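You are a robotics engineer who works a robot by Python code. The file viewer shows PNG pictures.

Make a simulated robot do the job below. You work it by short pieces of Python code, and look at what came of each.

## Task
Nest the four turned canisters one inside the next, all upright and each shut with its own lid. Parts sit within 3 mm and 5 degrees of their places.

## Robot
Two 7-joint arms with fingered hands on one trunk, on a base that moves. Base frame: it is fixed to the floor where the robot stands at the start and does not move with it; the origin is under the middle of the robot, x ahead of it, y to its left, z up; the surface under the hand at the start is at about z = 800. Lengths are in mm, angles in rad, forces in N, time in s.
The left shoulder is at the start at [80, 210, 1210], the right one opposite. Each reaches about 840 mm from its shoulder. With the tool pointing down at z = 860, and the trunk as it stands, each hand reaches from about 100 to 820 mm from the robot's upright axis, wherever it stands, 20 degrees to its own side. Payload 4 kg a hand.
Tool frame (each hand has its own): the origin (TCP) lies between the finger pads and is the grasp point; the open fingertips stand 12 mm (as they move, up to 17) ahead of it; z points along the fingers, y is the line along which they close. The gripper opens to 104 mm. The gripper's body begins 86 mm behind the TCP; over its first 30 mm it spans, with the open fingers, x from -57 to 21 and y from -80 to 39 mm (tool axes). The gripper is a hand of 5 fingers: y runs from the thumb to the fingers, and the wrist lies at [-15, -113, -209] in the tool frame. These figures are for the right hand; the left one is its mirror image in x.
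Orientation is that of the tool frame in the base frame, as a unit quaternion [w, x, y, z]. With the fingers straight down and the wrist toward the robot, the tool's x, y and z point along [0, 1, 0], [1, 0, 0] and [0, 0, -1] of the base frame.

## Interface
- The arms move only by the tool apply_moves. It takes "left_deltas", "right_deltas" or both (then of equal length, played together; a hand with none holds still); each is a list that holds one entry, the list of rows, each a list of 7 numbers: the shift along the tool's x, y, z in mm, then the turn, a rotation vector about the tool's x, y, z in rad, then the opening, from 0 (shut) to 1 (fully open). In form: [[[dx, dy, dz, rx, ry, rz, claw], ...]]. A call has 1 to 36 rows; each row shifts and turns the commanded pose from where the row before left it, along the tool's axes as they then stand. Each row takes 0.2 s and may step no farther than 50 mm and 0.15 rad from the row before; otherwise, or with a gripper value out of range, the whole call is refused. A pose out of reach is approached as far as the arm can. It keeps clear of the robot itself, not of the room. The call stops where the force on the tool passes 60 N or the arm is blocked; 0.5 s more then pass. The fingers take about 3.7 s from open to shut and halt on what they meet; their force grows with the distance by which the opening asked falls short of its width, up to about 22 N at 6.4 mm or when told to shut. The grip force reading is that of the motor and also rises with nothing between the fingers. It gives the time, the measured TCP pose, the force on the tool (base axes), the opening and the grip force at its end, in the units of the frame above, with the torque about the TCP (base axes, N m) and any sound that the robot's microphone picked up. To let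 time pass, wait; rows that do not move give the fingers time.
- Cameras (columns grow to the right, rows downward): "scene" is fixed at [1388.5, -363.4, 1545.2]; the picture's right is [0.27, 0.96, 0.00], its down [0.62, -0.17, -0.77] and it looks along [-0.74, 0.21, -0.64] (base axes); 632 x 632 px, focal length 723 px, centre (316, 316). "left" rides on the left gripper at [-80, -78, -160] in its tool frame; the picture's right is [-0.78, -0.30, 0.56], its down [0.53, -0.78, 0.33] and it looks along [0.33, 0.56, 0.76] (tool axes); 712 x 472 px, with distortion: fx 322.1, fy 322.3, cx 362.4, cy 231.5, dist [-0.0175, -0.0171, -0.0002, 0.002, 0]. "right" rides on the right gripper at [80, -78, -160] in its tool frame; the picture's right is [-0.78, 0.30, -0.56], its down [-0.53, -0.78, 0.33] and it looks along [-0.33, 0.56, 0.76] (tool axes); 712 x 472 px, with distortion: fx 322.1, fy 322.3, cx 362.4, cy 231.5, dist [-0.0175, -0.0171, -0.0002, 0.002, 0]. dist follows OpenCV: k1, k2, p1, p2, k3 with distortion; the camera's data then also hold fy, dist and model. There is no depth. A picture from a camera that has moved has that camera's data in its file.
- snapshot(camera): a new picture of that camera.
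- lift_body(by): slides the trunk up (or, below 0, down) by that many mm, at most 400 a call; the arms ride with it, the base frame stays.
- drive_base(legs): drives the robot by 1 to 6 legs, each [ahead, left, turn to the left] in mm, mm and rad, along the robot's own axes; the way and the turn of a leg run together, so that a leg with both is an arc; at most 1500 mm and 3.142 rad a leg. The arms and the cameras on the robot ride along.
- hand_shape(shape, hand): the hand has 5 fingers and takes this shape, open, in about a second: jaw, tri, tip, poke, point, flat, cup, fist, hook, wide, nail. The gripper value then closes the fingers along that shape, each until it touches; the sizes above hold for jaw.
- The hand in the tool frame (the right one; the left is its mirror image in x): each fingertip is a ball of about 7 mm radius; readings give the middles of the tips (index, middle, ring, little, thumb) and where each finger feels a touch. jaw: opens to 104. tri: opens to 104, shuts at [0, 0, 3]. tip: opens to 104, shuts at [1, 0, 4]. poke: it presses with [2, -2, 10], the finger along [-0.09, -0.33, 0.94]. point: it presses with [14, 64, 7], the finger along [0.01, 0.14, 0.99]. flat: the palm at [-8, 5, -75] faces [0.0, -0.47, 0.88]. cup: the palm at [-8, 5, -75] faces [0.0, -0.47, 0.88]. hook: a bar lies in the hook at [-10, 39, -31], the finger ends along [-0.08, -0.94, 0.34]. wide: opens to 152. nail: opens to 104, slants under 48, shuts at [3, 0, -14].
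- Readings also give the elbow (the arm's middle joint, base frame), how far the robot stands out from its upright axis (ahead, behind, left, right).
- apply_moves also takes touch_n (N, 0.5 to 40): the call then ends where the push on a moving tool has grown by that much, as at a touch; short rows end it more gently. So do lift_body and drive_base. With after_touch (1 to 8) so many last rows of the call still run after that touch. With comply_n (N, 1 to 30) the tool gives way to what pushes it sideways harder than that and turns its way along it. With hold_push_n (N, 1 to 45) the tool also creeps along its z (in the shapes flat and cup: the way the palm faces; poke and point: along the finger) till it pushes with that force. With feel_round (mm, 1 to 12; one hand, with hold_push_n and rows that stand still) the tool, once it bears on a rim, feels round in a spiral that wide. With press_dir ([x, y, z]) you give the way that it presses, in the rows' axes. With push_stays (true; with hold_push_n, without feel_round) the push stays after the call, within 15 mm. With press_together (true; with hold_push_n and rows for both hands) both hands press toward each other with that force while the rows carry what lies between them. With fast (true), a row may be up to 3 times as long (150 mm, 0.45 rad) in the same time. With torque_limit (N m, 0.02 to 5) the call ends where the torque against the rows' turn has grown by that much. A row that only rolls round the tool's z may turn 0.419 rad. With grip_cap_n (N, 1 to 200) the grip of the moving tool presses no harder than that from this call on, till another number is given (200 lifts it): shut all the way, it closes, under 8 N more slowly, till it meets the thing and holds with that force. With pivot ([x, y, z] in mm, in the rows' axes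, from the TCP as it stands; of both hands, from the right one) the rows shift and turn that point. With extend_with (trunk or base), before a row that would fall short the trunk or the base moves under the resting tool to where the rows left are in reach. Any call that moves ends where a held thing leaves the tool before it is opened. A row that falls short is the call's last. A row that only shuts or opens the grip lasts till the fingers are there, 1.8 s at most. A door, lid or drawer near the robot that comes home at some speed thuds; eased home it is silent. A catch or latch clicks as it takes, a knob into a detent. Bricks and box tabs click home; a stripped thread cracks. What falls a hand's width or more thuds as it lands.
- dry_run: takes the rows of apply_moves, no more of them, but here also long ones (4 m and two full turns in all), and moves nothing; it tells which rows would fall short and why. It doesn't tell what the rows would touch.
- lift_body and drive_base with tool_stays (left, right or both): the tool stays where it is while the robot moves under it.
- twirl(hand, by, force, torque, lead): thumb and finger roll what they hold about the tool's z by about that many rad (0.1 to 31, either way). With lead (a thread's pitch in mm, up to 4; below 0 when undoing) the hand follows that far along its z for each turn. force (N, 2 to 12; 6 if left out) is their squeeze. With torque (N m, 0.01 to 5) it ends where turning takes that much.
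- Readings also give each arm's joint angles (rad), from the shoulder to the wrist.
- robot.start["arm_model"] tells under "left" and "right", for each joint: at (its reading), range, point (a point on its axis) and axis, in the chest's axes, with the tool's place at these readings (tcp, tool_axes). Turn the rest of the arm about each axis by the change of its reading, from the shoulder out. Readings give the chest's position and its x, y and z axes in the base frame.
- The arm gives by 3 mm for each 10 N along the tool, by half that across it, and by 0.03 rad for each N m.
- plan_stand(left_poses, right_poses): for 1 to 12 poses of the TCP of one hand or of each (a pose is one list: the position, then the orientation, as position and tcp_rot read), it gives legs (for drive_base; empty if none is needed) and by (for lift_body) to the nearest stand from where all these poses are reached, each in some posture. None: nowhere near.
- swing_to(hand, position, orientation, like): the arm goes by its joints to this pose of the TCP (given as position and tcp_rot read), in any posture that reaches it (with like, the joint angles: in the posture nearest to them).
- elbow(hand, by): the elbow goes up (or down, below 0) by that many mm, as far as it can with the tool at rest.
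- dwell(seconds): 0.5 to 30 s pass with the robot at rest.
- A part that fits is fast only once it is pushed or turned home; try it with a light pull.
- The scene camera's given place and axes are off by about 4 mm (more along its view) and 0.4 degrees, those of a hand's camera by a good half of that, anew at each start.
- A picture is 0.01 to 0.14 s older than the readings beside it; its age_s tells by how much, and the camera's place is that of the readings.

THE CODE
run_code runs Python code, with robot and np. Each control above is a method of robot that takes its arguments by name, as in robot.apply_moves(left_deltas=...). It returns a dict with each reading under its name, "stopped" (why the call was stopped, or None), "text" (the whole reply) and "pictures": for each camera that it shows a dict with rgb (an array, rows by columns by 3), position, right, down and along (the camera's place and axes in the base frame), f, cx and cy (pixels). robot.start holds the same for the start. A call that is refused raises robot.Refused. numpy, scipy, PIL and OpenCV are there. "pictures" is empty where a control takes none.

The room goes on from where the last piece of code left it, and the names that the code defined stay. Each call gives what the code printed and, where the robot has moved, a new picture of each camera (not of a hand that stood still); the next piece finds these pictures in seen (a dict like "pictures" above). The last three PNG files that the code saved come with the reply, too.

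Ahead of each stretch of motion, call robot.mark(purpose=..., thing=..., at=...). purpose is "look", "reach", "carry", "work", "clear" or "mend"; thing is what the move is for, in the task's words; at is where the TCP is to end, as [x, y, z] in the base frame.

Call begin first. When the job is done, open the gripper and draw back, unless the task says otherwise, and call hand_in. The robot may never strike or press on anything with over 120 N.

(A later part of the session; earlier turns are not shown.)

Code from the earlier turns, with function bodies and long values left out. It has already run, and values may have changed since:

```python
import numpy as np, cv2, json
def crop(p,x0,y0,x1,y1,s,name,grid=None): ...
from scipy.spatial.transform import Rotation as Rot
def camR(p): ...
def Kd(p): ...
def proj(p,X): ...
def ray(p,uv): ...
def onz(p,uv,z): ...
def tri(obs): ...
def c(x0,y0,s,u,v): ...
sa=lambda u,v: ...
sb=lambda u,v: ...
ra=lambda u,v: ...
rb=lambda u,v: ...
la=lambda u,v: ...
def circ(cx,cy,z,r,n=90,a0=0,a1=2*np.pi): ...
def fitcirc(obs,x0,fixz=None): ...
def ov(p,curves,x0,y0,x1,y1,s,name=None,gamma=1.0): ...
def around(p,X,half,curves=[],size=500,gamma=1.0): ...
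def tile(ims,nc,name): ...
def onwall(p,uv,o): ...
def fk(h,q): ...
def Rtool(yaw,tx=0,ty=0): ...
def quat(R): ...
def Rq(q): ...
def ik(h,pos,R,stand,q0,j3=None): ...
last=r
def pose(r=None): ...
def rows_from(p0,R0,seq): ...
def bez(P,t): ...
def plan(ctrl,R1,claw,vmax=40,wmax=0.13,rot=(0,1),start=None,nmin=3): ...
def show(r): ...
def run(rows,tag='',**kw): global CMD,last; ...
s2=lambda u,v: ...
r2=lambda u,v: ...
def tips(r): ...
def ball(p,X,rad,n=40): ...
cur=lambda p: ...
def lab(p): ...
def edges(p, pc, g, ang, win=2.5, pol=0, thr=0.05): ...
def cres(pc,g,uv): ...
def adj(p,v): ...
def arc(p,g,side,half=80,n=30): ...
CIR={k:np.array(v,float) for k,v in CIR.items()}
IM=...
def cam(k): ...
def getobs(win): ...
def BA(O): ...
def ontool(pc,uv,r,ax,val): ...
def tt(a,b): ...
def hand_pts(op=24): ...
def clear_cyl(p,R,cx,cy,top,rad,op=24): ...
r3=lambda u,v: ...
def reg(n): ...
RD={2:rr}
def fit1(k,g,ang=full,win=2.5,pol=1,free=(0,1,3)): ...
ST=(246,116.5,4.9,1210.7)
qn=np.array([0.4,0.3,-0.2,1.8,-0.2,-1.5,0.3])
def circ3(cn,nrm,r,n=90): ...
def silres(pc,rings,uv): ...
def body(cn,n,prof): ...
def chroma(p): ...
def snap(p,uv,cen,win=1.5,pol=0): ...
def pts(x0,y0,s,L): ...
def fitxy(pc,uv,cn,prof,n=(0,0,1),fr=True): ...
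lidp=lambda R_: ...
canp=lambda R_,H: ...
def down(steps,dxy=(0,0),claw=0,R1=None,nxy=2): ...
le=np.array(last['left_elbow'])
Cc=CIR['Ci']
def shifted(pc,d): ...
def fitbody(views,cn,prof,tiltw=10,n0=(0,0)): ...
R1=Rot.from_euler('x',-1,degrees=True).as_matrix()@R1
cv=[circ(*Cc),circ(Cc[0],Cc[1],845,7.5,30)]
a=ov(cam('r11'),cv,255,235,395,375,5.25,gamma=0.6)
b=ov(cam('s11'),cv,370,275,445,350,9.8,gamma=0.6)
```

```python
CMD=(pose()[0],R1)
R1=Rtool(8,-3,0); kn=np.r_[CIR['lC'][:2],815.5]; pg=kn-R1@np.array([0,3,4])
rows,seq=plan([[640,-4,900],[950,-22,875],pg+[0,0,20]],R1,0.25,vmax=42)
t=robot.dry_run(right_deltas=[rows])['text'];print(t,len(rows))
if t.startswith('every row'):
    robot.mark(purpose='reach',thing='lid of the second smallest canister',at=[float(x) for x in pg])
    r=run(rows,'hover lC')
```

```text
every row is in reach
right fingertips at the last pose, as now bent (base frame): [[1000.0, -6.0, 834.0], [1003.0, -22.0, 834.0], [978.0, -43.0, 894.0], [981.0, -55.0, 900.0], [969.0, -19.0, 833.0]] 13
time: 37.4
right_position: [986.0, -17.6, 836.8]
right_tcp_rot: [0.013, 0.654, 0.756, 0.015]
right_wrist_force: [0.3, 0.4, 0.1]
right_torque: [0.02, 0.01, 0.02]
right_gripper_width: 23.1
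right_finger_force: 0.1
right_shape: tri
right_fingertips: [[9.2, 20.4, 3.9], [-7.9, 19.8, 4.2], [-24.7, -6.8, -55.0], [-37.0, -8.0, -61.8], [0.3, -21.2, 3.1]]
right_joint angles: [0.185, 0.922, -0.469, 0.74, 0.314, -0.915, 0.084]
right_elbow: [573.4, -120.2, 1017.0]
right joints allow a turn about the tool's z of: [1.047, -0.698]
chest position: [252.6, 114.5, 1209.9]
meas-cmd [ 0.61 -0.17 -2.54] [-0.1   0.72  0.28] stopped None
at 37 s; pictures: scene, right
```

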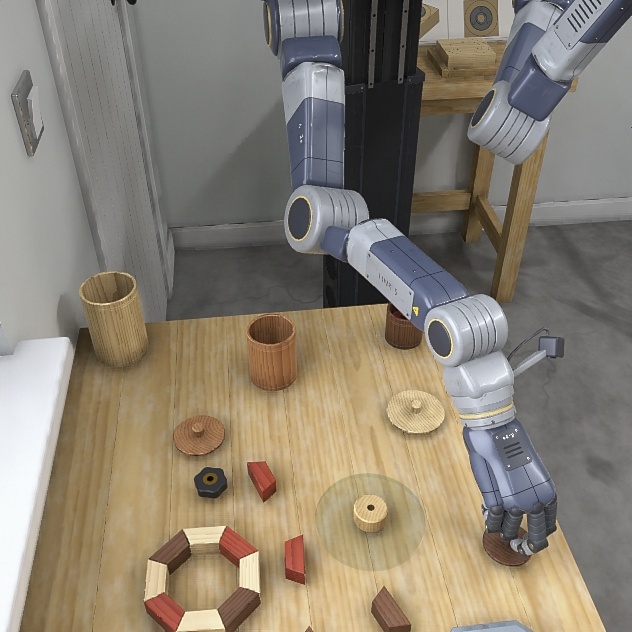

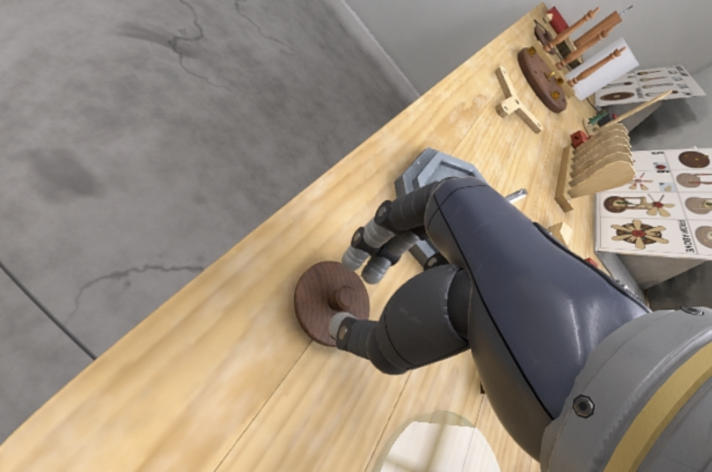

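```python
reg(12)
def intool(X,r=None):
    p,R=pose(r); return R.T@(np.array(X[:3])-p)
def visarc(yaw,n=50): return np.radians(yaw+np.linspace(40,160,n))
for z in (801,802,803.5):
    g=CIR['lC'].copy(); g[2]=z
    f=fit1('r12',g,ang=np.r_[visarc(8),np.radians(8+np.linspace(-105,-40,20))]); print(f,intool(f[0]))
print('held D ref',intool([751.4,-202.7,835.5],RD[6]), 'hover D',intool([595.36,-388.01,801.83],RD[3]))
g=fit1('r12',CIR['lC'],ang=np.r_[visarc(8),np.radians(8+np.linspace(-105,-40,20))])[0]
ov(cam('r12'),[circ(*g),circ(g[0],g[1],817,7.5,30)],280,230,410,360,7,'a.png',gamma=0.7)
```

```text
(array([988.85, -18.89, 801.  ,  29.27]), 50, np.float64(0.10288612682391793)) [-1.69  1.21 35.88]
(array([988.59, -19.16, 802.  ,  29.7 ]), 65, np.float64(0.1504025871364778)) [-1.92  0.95 34.87]
(array([987.83, -18.59, 803.5 ,  29.47]), 65, np.float64(0.14386151858624469)) [-1.24  0.35 33.34]
held D ref [-2.63  3.36 19.8 ] hover D [ 2.18 -0.07 35.45]
at 37 s; pictures: a.png
```

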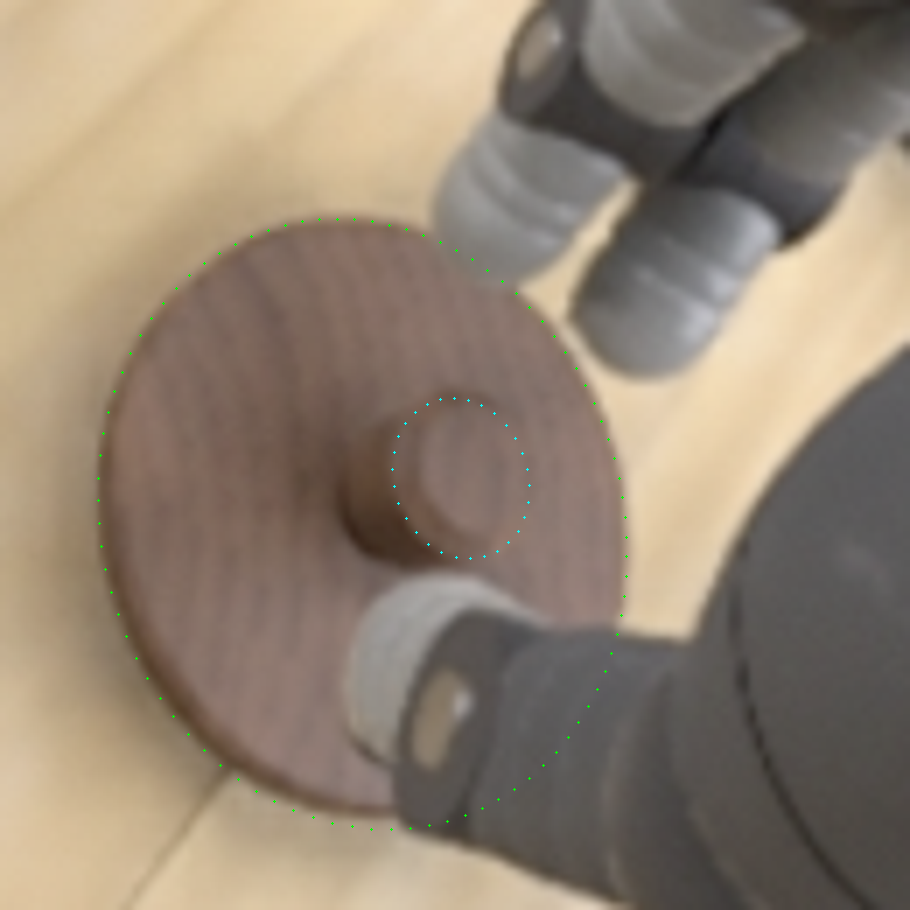

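```python
CMD=(pose()[0],R1)
robot.mark(purpose='reach',thing='lid of the second smallest canister',at=[984.7,-18,820])
r=run(down([4,5,4,2,1,0.8],(-1.3,-0.4),claw=0.25),'down lC',touch_n=2)
CMD=(CMD[0],R1)
if pose()[0][2]<823: r=run([[0,0,0,0,0,0,0]]*2,'grip lC',grip_cap_n=12)
```

```text
time: 39.2
right_position: [984.8, -18.0, 822.5]
right_tcp_rot: [0.014, 0.654, 0.756, 0.015]
right_wrist_force: [0.2, 0.4, -0.2]
right_torque: [-0.03, -0.02, 0.01]
right_gripper_width: 27.0
right_finger_force: 0.0
right_shape: tri
right_fingertips: [[9.2, 20.4, 3.9], [-7.9, 19.8, 4.2], [-24.7, -6.8, -55.0], [-37.0, -8.0, -61.8], [-0.6, -20.6, 1.8]]
right_joint angles: [0.178, 0.909, -0.468, 0.707, 0.312, -0.871, 0.077]
right_elbow: [570.6, -114.2, 1013.3]
right joints allow a turn about the tool's z of: [1.047, -0.698]
chest position: [252.7, 114.5, 1209.8]
stopped in row 6 (right hand): the force on the tool changed by as much as was asked; the commanded pose now lies on the row's line, as far along as the tool got
meas-cmd [0.1 0.  2.5] [-0.18  0.63  0.27] stopped stopped in row 6 (right hand): the force on the tool changed by as much as was asked; the commanded pose now lies on the row's line, as far along as the tool got
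time: 41.1
right_position: [983.0, -17.2, 822.0]
right_tcp_rot: [0.014, 0.654, 0.756, 0.015]
right_wrist_force: [-0.4, 0.0, 1.0]
right_mean force: [-0.15, -0.09, 0.39]
right_torque: [0.0, -0.03, 0.02]
right_gripper_width: 7.8
right_finger_force: 8.7
right_shape: tri
right_fingertips: [[8.7, 6.3, 3.9], [-9.0, 14.7, 4.4], [-23.7, -6.3, -62.4], [-36.4, -7.8, -67.4], [-0.7, -10.2, 1.7]]
right_touch: [[4.0, 5.1, 4.4], [-7.0, 10.2, 4.1], -, -, [-1.2, -4.9, 3.1]]
right_joint angles: [0.18, 0.906, -0.468, 0.712, 0.311, -0.873, 0.079]
right_elbow: [571.5, -119.0, 1009.9]
right joints allow a turn about the tool's z of: [1.047, -0.698]
chest position: [252.6, 114.5, 1209.9]
meas-cmd [-1.8  0.8 -0.5] [-0.18  0.63  0.27] stopped None
at 41 s; pictures: scene, right
```

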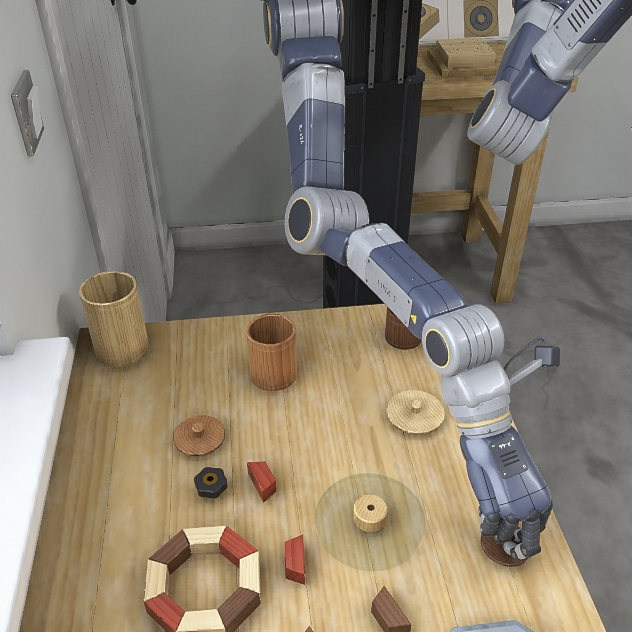

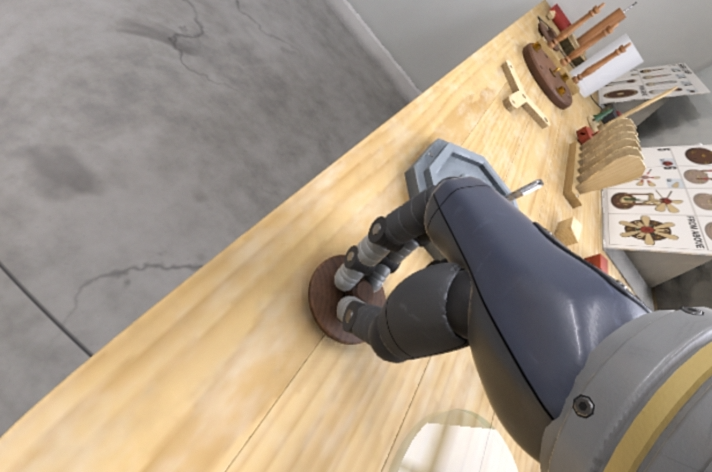

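```python
reg(13)
f=fit1('r13',CIR['lC']+[-2,-4,0,0],ang=visarc(8),win=3.5,free=(0,1)); print(f,intool(f[0]))
g=f[0];T=tips(last);cr=cam('r13')
a=ov(cr,[circ(*g),circ(g[0],g[1],817,7.5,30),ball(cr,T[0],7),ball(cr,T[1],7),ball(cr,T[4],7)],295,240,405,350,6.6,gamma=0.55)
b=ov(cam('r5'),[],295,240,405,350,6.6,gamma=0.6)
tile([a,b],2,'a.png')
ov(cam('s13'),[circ(*g)],470,500,555,580,10,'b.png',gamma=0.6)
```

```text
(array([988.79, -22.64, 801.99,  29.54]), 50, np.float64(0.22556138830936745)) [-6.18  4.12 20.21]
at 41 s; pictures: a.png, b.png
```

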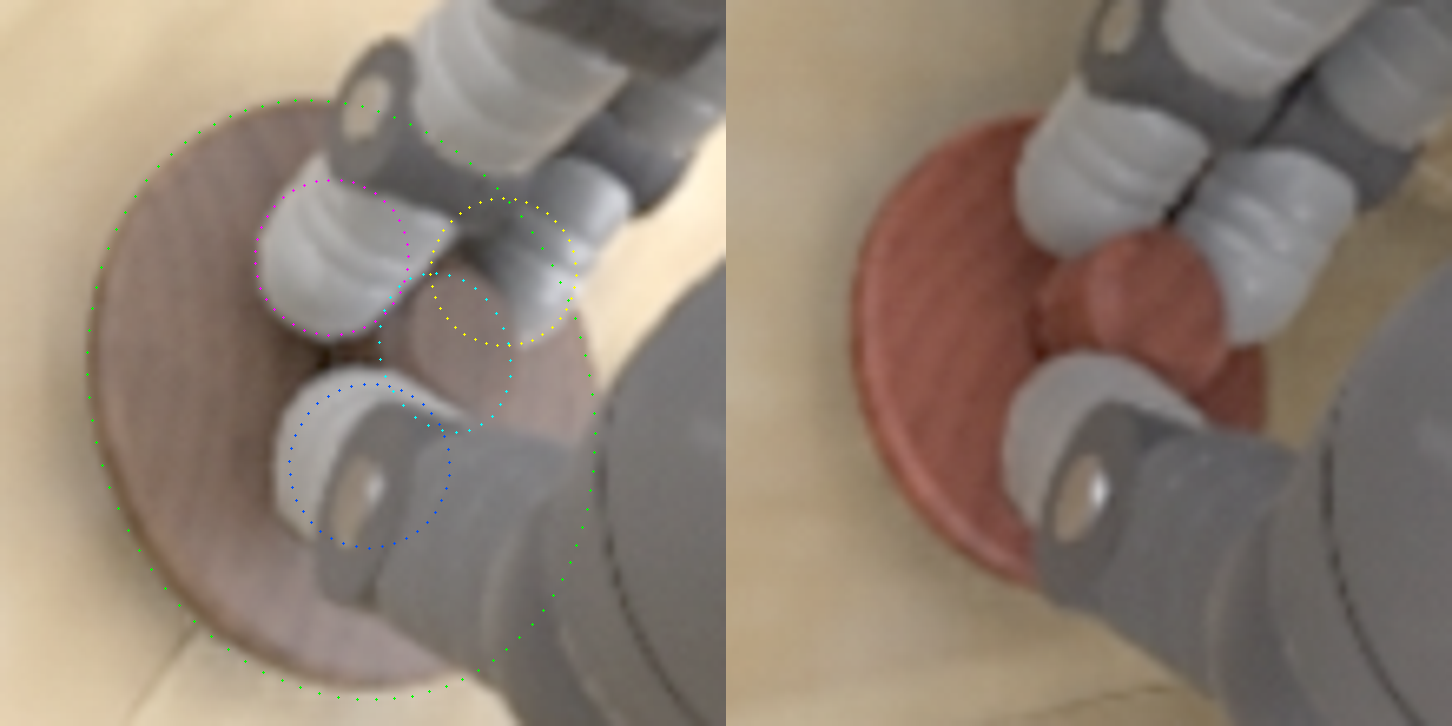

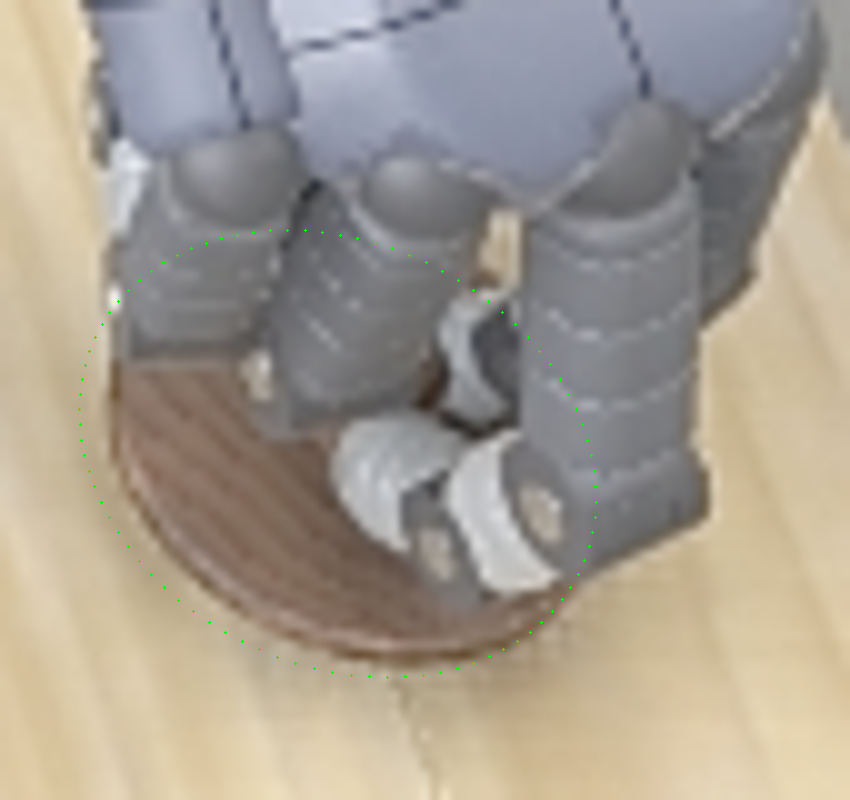

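```python
CMD=(pose()[0],R1)
robot.mark(purpose='mend',thing='lid of the second smallest canister',at=[984.5,-21.7,822])
r=run([[0,0,0,0,0,0,0.2],[-4.6,0.8,0,0,0,0,0.2],[0,0,0,0,0,0,0.2],[0,0,0,0,0,0,0],[0,0,0,0,0,0,0]],'regrip lC',grip_cap_n=12)
```

```text
time: 44.1
right_position: [986.4, -23.0, 821.7]
right_tcp_rot: [0.014, 0.654, 0.756, 0.015]
right_wrist_force: [-0.8, -0.8, 0.0]
right_mean force: [-0.03, 0.01, 0.23]
right_torque: [-0.03, 0.0, 0.0]
right_gripper_width: 6.2
right_finger_force: 12.6
right_shape: tri
right_fingertips: [[8.2, 9.9, 3.7], [-8.9, 10.5, 3.2], [-25.5, -6.3, -62.4], [-36.1, -6.8, -67.7], [0.8, -12.5, 3.0]]
right_touch: [[5.0, 6.5, 4.2], [-5.6, 6.8, 3.5], -, -, [-0.8, -5.8, 3.3]]
right_joint angles: [0.185, 0.913, -0.464, 0.702, 0.319, -0.867, 0.065]
right_elbow: [571.1, -117.6, 1011.1]
right joints allow a turn about the tool's z of: [1.047, -0.698]
chest position: [252.6, 114.5, 1209.9]
meas-cmd [ 1.97 -1.36 -0.34] [-0.18  0.63  0.27] stopped None
at 44 s; pictures: scene, right
```

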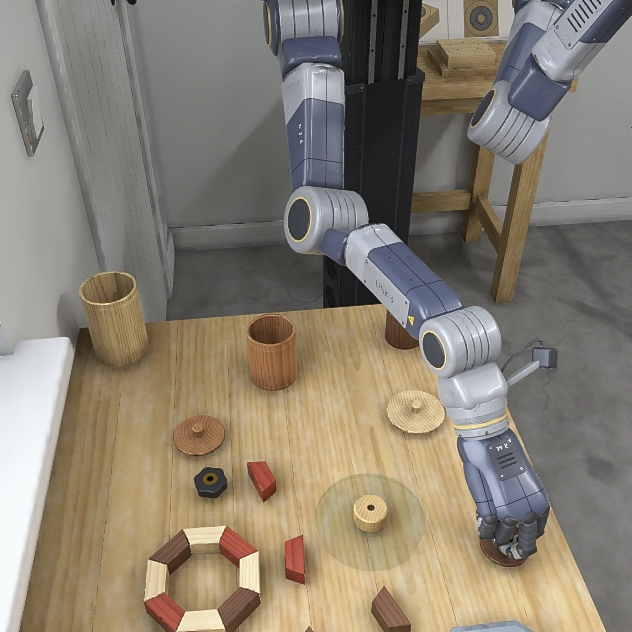

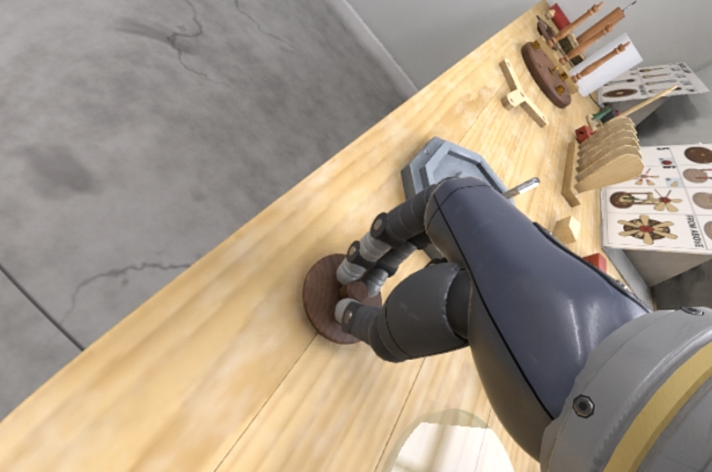

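```python
reg(14)
f=fit1('r14',g,ang=visarc(8),win=3.5,free=(0,1)); print(f,intool(f[0]))
print(fit1('s11',Cc,free=(0,1)),fit1('s0',Cc,free=(0,1)))
CMD=(np.array([985.6,-22.4,821.8]),R1)
Ct=np.array([0,-0.3,19.5])
R1=Rtool(20,-2.8,0); p1=np.r_[np.array([610.4,-0.3])-(R1@Ct)[:2],887]
rows,seq=plan([[985,-22,865],[760,-12,900],[p1[0]+8,p1[1],912],p1],R1,0,vmax=40)
for p,R,_ in seq: print(p.round(),end=' ')
t=robot.dry_run(right_deltas=[rows])['text'];print(t)
if t.startswith('every row'):
    robot.mark(purpose='carry',thing='lid of the second smallest canister',at=[float(p1[0]),float(p1[1]),877.])
    r=run(rows,'lC over C')
```

```text
(array([986.75, -23.36, 801.99,  29.54]), 50, np.float64(0.21628157739163006)) [-0.37 -0.52 19.71]
(array([609.87,  -0.26, 854.71,  24.67]), 55, np.float64(0.11015653865539328)) (array([610.85,   0.02, 854.71,  24.67]), 59, np.float64(0.12352267751841381))
[984. -22. 827.] [973. -22. 838.] [949. -20. 851.] [914. -19. 863.] [878. -17. 872.] [841. -15. 879.] [804. -13. 886.] [767. -10. 891.] [729.  -8. 895.] [692.  -6. 898.] [655.  -3. 899.] [628.  -2. 897.] [613.  -1. 891.] [610.  -1. 887.] every row is in reach
right fingertips at the last pose, as now bent (base frame): [[616.0, 10.0, 886.0], [623.0, -5.0, 886.0], [609.0, -28.0, 951.0], [613.0, -38.0, 956.0], [598.0, -5.0, 885.0]]
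time: 47.4
right_position: [609.0, -2.1, 889.8]
right_tcp_rot: [0.013, 0.573, 0.819, 0.022]
right_wrist_force: [0.4, 0.4, -0.6]
right_torque: [0.02, 0.01, -0.02]
right_gripper_width: 6.2
right_finger_force: 11.7
right_shape: tri
right_fingertips: [[8.2, 9.9, 3.7], [-8.9, 10.5, 3.2], [-24.8, -4.6, -65.6], [-37.3, -6.1, -70.9], [0.8, -12.5, 3.0]]
right_touch: [[5.3, 6.5, 3.5], [-5.4, 6.8, 4.2], -, -, [-0.6, -6.1, 2.3]]
right_joint angles: [0.499, -0.304, -0.513, 2.356, 0.058, -1.421, -0.309]
right_elbow: [243.9, -57.4, 930.0]
right joints allow a turn about the tool's z of: [1.047, -4.014]
chest position: [249.0, 114.6, 1211.8]
meas-cmd [-0.79 -1.58  2.8 ] [ 0.25 -0.04  0.05] stopped None
at 47 s; pictures: scene, right
```

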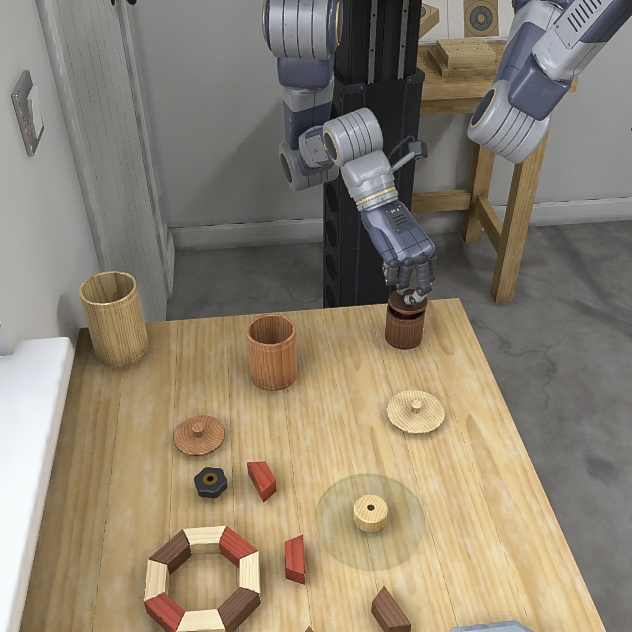

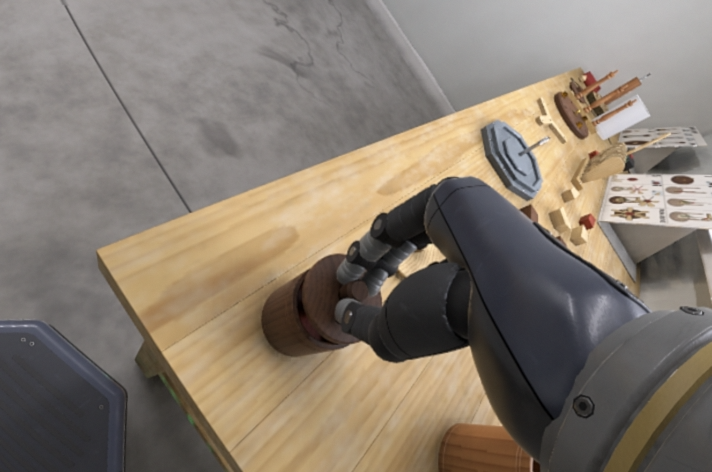

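```python
reg(15)
p,R=pose(); Lw=p+R@Ct; print(Lw)
ov(cam('r15'),[],250,245,390,365,8,'b.png',gamma=0.55); ov(cam('s15'),[],370,280,445,355,13,'c.png',gamma=0.55)
```

```text
[609.63  -1.79 870.31]
at 47 s; pictures: b.png, c.png
```

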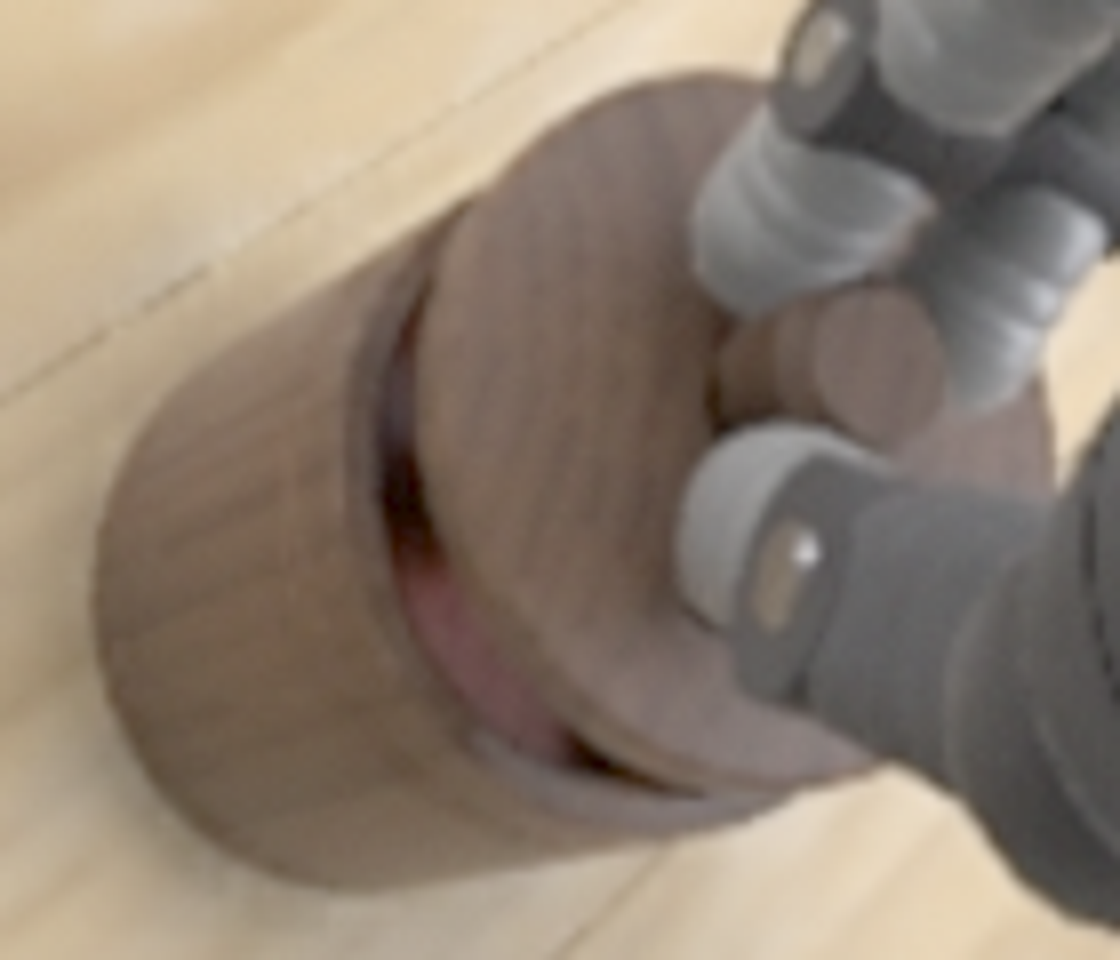

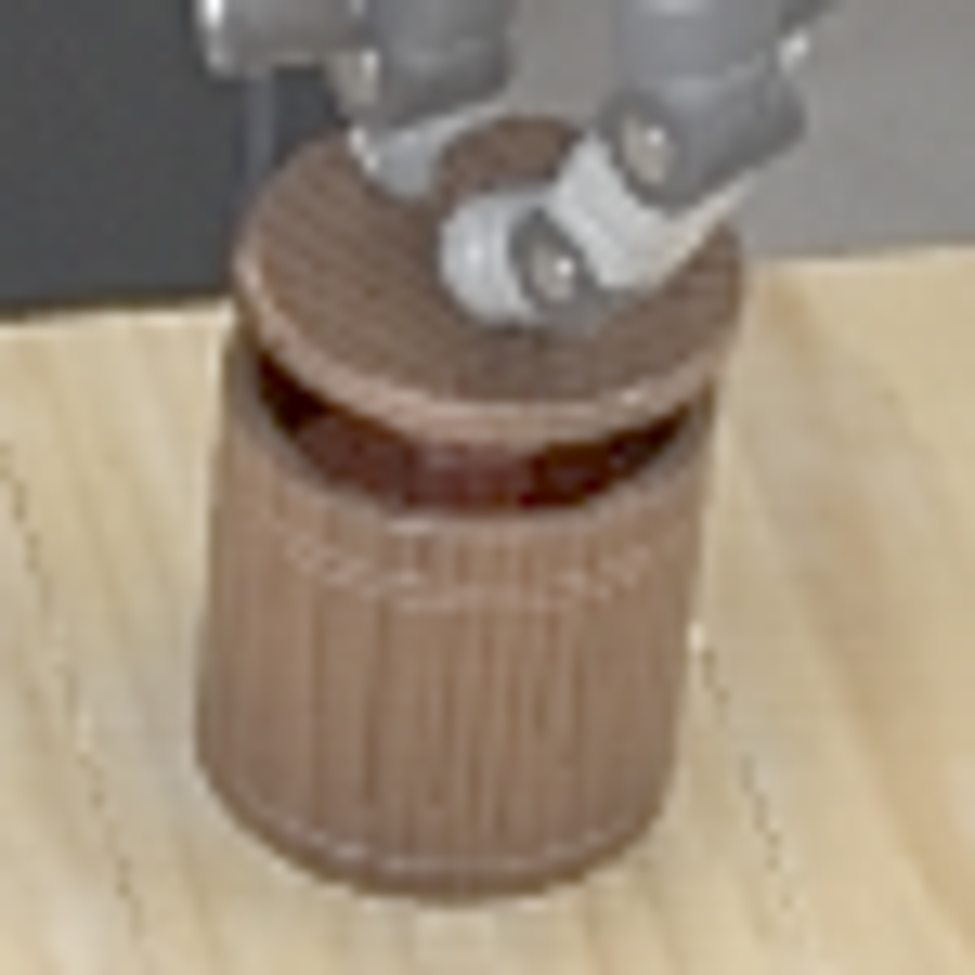

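```python
def relfit(n,H,Sx,T,Rout,Hc,cn,prof,mid=0,tiltw=10):
    views=[]
    for k,M in (('r%d'%n,H),('s%d'%n,Sx)):
        pc=cam(k); im=IM[k][1]
        h=snap(im,M['held'],proj(pc,cn+[0,0,mid])[0],0.8); est=[]
        if 'rim' in M:
            rm=snap(im,M['rim'],proj(pc,T[:3])[0],0.8,1); a=fitxy(pc,rm,T[:3],[(0,T[3]+.2)],fr=False); est.append(a[0][:2]); print(k,'rim',a)
        if 'out' in M:
            o=snap(im,M['out'],proj(pc,[T[0],T[1],796+Hc/2])[0],0.8); b=fitxy(pc,o,[T[0],T[1],796],canp(Rout,Hc)); est.append(b[0][:2]); print(k,'out',b)
        print(k,'held',fitxy(pc,h,cn,prof))
        views.append((shifted(pc,T[:2]-np.mean(est,0)),h))
    out=fitbody(views,cn,prof,tiltw); print('offset',out[0]-T[:3],'tilt',out[1:]); return out
H={'held':pts(250,245,8,[(415,420),(435,535),(485,640),(560,722),(650,777),(730,793),(830,784),(425,310),(490,185),(570,112),(690,70),(760,82),(1055,450)]),
   'rim':pts(250,245,8,[(380,480),(398,585),(450,680),(530,752),(600,785),(670,799),(385,380)]),
   'out':pts(250,245,8,[(93,590),(120,710),(200,830),(360,893),(520,868),(650,843),(120,470),(200,368),(330,285)])}
Sx={'held':pts(370,280,13,[(234,270),(275,355),(360,415),(500,449),(620,436),(700,395),(745,270),(730,220),(270,185),(330,135)]),
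   'rim':pts(370,280,13,[(258,390),(300,455),(380,498),(490,516),(590,503),(670,452)]),
   'out':pts(370,280,13,[(197,730),(230,815),(330,885),(460,908),(590,875),(665,800),(690,630),(712,470),(210,560),(222,420)])}
Cc=np.array([609.9,-0.26,854.7,24.67])
o=relfit(15,H,Sx,Cc,28.7,58.5,Lw,lidp(28.7))
```

```text
r15 rim (array([609.69,  -2.93,   0.  ]), 0.58)
r15 out (array([610.55,  -2.88,   0.16]), 0.09)
r15 held (array([612.39,  -2.18,   0.39]), 0.38)
s15 rim (array([609.96,  -0.4 ,  -0.  ]), 0.17)
s15 out (array([608.89,   0.15,   0.07]), 0.08)
s15 held (array([609.96,   1.42,   0.56]), 0.35)
offset [ 1.92  0.83 16.4 ] tilt (array([-0.63,  1.16]), np.float64(0.3), 0.32)
at 47 s; pictures: none, as the robot has not moved
```

```python
CMD=(pose()[0],R1)
robot.mark(purpose='carry',thing='lid of the second smallest canister',at=[607.5,-2.5,875.5])
r=run(down([2,3,2.5,2,1.5]+[1]*7,(-1.8,-0.8)),'lC on C',touch_n=2.5)
```

```text
time: 49.8
right_position: [608.2, -1.6, 876.4]
right_tcp_rot: [0.014, 0.573, 0.819, 0.021]
right_wrist_force: [0.6, 0.7, 0.6]
right_torque: [0.03, -0.01, -0.01]
right_gripper_width: 6.2
right_finger_force: 11.7
right_shape: tri
right_fingertips: [[8.2, 9.9, 3.7], [-8.9, 10.5, 3.2], [-24.8, -4.6, -65.6], [-37.3, -6.1, -70.9], [0.8, -12.5, 3.0]]
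right_touch: [[5.0, 7.0, 3.9], [-5.9, 7.1, 4.0], -, -, [-0.6, -7.4, 3.5]]
right_joint angles: [0.496, -0.353, -0.485, 2.332, 0.068, -1.356, -0.347]
right_elbow: [230.6, -45.1, 937.2]
right joints allow a turn about the tool's z of: [1.047, -1.222]
chest position: [248.9, 114.7, 1211.8]
stopped in row 9 (right hand): the force on the tool changed by as much as was asked; the commanded pose now lies on the row's line, as far along as the tool got
meas-cmd [1.  1.3 4.6] [ 0.09 -0.06  0.05] stopped stopped in row 9 (right hand): the force on the tool changed by as much as was asked; the commanded pose now lies on the row's line, as far along as the tool got
at 50 s; pictures: scene, right
```

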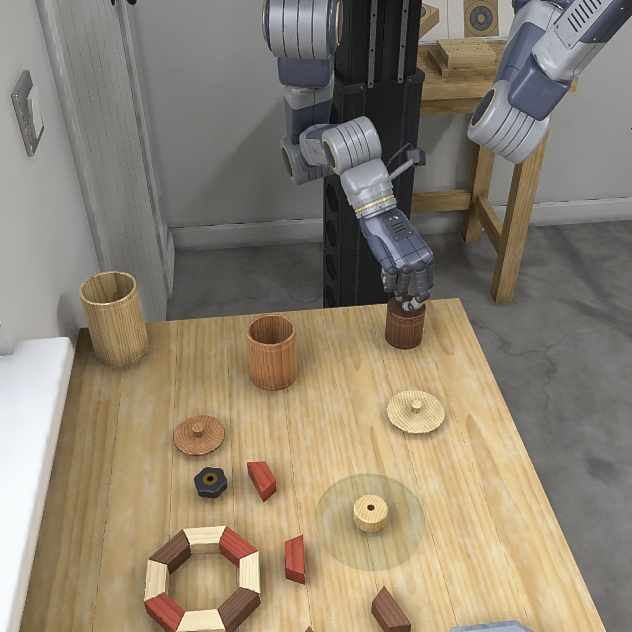

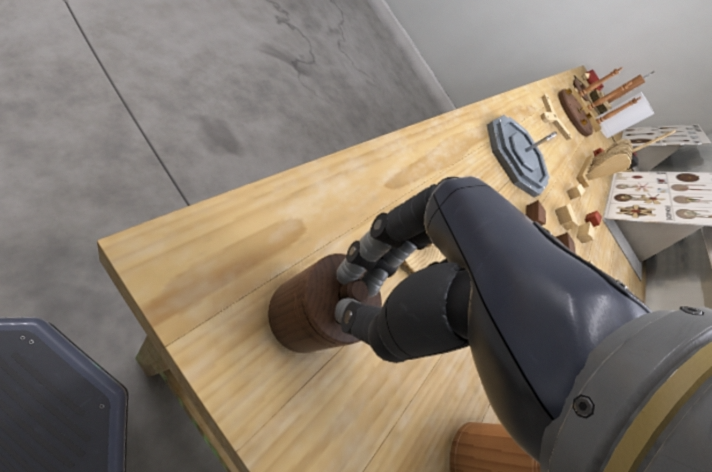

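```python
reg(16)
a=ov(cam('r16'),[],255,235,395,375,5.25,gamma=0.55); b=ov(cam('s16'),[],370,280,445,355,9.8,gamma=0.55)
tile([a,b],2,'a.png')
CMD=(pose()[0],R1)
robot.mark(purpose='work',thing='lid of the second smallest canister',at=[608,-1.6,874])
pd=[float(x) for x in CMD[1].T@np.array([0,0,-1.])]
r=run([[0,0,0,0,0,0,0]]*6,'press lC',hold_push_n=12,press_dir=pd)
```

```text
time: 51.1
right_position: [607.3, -2.3, 875.1]
right_tcp_rot: [0.014, 0.573, 0.819, 0.022]
right_wrist_force: [-1.1, -1.0, 12.3]
right_mean force: [-1.38, -0.34, 9.27]
right_torque: [0.0, 0.12, 0.04]
right_gripper_width: 7.1
right_finger_force: 11.8
right_shape: tri
right_fingertips: [[8.2, 9.9, 3.7], [-9.7, 10.6, 4.3], [-24.8, -4.6, -65.6], [-37.3, -6.1, -70.9], [-1.1, -11.3, 2.7]]
right_touch: [[5.5, 7.1, 3.9], [-6.5, 7.3, 4.7], -, -, [-0.5, -9.8, 7.2]]
right_joint angles: [0.494, -0.36, -0.48, 2.325, 0.07, -1.34, -0.353]
right_elbow: [233.5, -46.2, 937.1]
right joints allow a turn about the tool's z of: [1.047, -1.222]
chest position: [249.0, 114.3, 1211.7]
heard: snap
meas-cmd [-0.9 -0.7 -1.3] [ 0.19 -0.13  0.05] stopped None
at 51 s; pictures: scene, a.png
```

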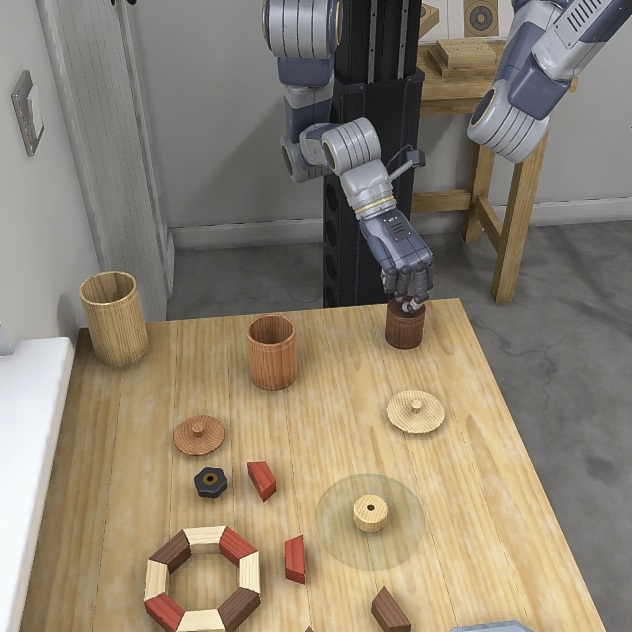

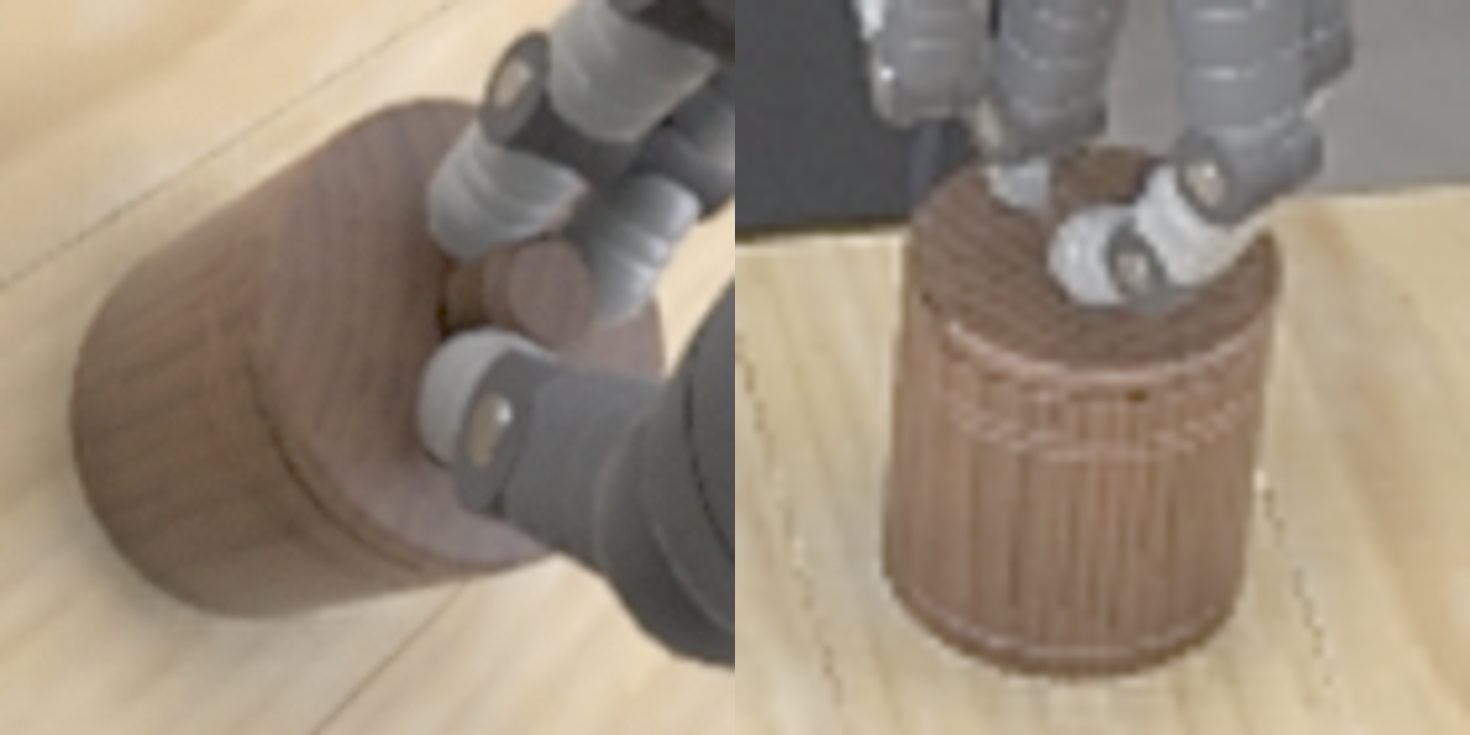

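```python
CMD=(pose()[0],R1)
robot.mark(purpose='carry',thing='second smallest canister, shut',at=[634,-215,890])
r=run(down([-2,-3,-5,-7,-7]),'lift C')
```

```text
time: 52.5
right_position: [607.3, -1.9, 895.0]
right_tcp_rot: [0.012, 0.573, 0.819, 0.02]
right_wrist_force: [0.0, 0.3, 0.0]
right_torque: [-0.01, 0.03, -0.01]
right_gripper_width: 7.0
right_finger_force: 11.9
right_shape: tri
right_fingertips: [[8.2, 9.9, 3.7], [-9.7, 10.6, 4.3], [-24.8, -4.6, -65.6], [-37.3, -6.1, -70.9], [-1.1, -11.3, 2.7]]
right_touch: [[5.0, 6.2, 3.7], [-5.8, 6.9, 4.0], -, -, [-1.2, -5.7, 2.5]]
right_joint angles: [0.49, -0.298, -0.506, 2.368, 0.061, -1.438, -0.304]
right_elbow: [245.6, -52.9, 930.2]
right joints allow a turn about the tool's z of: [1.047, -4.014]
chest position: [250.5, 115.3, 1210.7]
meas-cmd [ 0.   0.4 -4.1] [0.13 0.19 0.05] stopped None
at 53 s; pictures: scene, right
```

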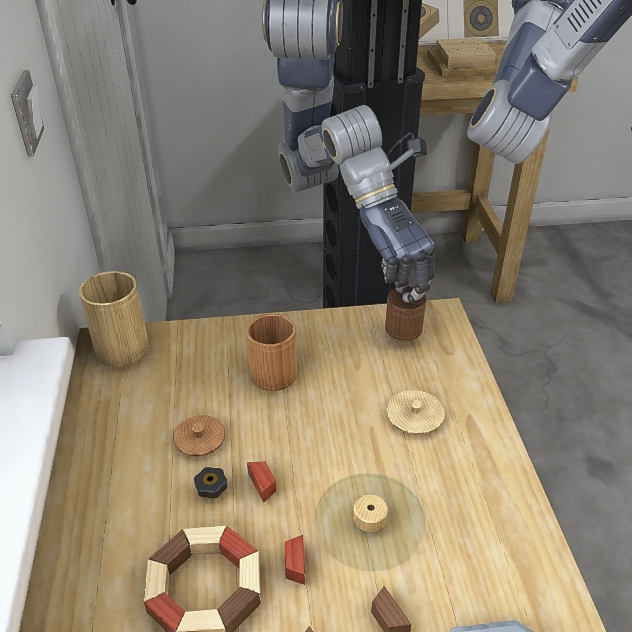

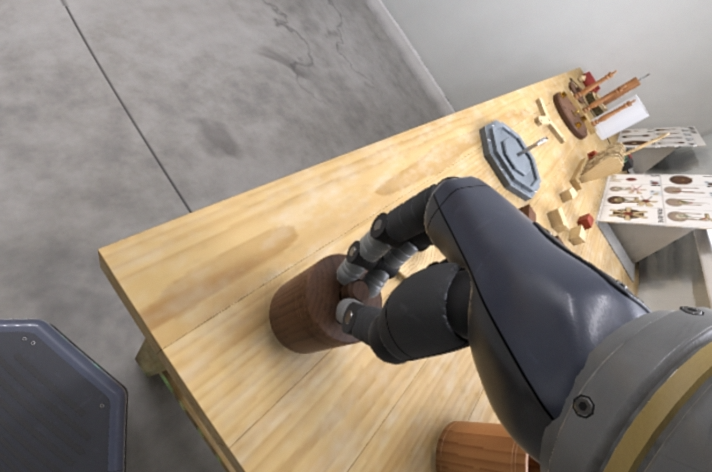

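```python
reg(17)
Bc=fit1('s17',CIR['Bi'],free=(0,1))[0]; print(Bc)
CMD=(pose()[0]+[0.3,0.8,0],R1)
R1=Rtool(-28,-2.8,0); p1=np.r_[Bc[:2]-(R1@np.array([0,0.3,19.5]))[:2],974]
rows,seq=plan([[615,-25,985],[634,-190,1005],p1],R1,0,vmax=28,wmax=0.1,rot=(0.1,0.9))
ok=True
for p,R,_ in seq:
    d=np.hypot(*(p[:2]-Bc[:2]))-63; q,e,_p=ik('right',p,R,ST,qn)
    print(p.round(),round(d),round(p[2]-80-886),round(np.linalg.norm(p+R@np.array([84,-85,-170])-le)),q[[3,5]])
    if d<15 and p[2]-80-886<6: ok=False
t=robot.dry_run(right_deltas=[rows])['text'];print(t)
if t.startswith('every row') and ok:
    robot.mark(purpose='carry',thing='second smallest canister, shut',at=[float(p1[0]),float(p1[1]),886.])
    r=run(rows,'C over B')
```

```text
[ 634.66 -214.58  885.58   30.22]
[608.  -2. 898.] 151 -68 133 [ 2.36 -1.46]
[609.  -6. 908.] 148 -58 133 [ 2.38 -1.51]
[610. -14. 923.] 139 -43 135 [ 2.41 -1.59]
[613. -30. 941.] 123 -25 136 [ 2.45 -1.69]
[616. -49. 955.] 104 -11 143 [ 2.47 -1.78]
[619. -70. 966.] 83 0 154 [ 2.48 -1.85]
[622. -92. 975.] 60 9 168 [ 2.48 -1.91]
[ 624. -115.  982.] 37 16 185 [ 2.47 -1.95]
[ 627. -139.  986.] 13 20 203 [ 2.45 -1.97]
[ 630. -162.  988.] -11 22 222 [ 2.43 -1.98]
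[ 632. -186.  986.] -35 20 242 [ 2.4  -1.96]
[ 633. -203.  982.] -51 16 257 [ 2.37 -1.93]
[ 634. -212.  976.] -60 10 265 [ 2.36 -1.89]
[ 634. -214.  974.] -62 8 267 [ 2.35 -1.88]
every row is in reach
right fingertips at the last pose, as now bent (base frame): [[647.0, -212.0, 969.0], [640.0, -229.0, 969.0], [616.0, -233.0, 1038.0], [609.0, -243.0, 1043.0], [624.0, -210.0, 969.0]]
time: 55.6
right_position: [633.9, -214.7, 972.2]
right_tcp_rot: [0.02, 0.856, 0.517, 0.011]
right_wrist_force: [0.4, 0.4, -0.5]
right_torque: [0.0, 0.01, -0.01]
right_gripper_width: 6.5
right_finger_force: 11.6
right_shape: tri
right_fingertips: [[7.7, 9.2, 4.9], [-9.7, 10.6, 4.3], [-24.8, -4.6, -65.6], [-37.3, -6.1, -70.9], [-0.7, -11.6, 2.8]]
right_touch: [[5.0, 5.9, 3.5], [-6.6, 6.7, 3.8], -, -, [-2.1, -7.0, 2.4]]
right_joint angles: [0.756, 0.225, -0.237, 2.358, 0.01, -1.885, 0.072]
right_elbow: [380.8, -122.8, 912.2]
right joints allow a turn about the tool's z of: [0.524, -4.189]
chest position: [250.7, 114.8, 1210.7]
meas-cmd [ 0.34 -0.71 -1.8 ] [-0.01  0.21  0.26] stopped None
at 56 s; pictures: scene, right
```

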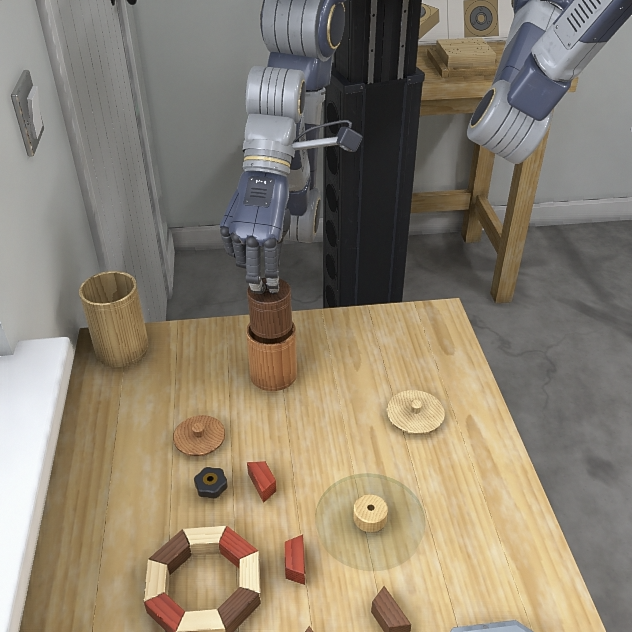

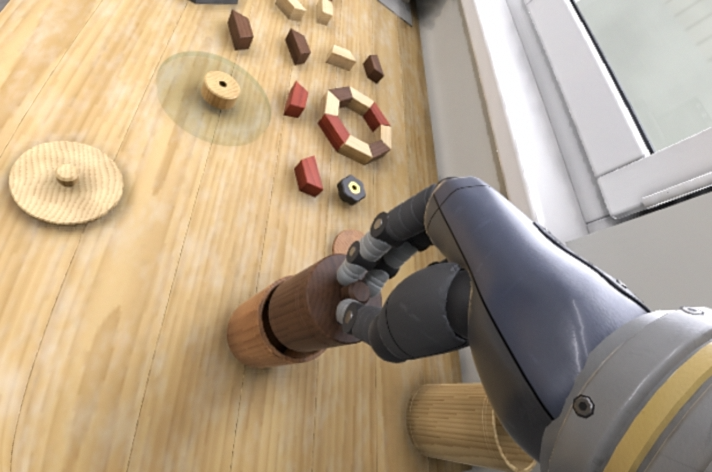

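```python
reg(18)
p,R=pose(); Lw=p+R@Ct; print(Lw)
ov(cam('r18'),[],220,245,390,375,7,'b.png',gamma=0.65); ov(cam('s18'),[],230,275,315,395,9,'c.png',gamma=0.65)
```

```text
[ 634.4  -215.01  952.71]
at 56 s; pictures: b.png, c.png
```

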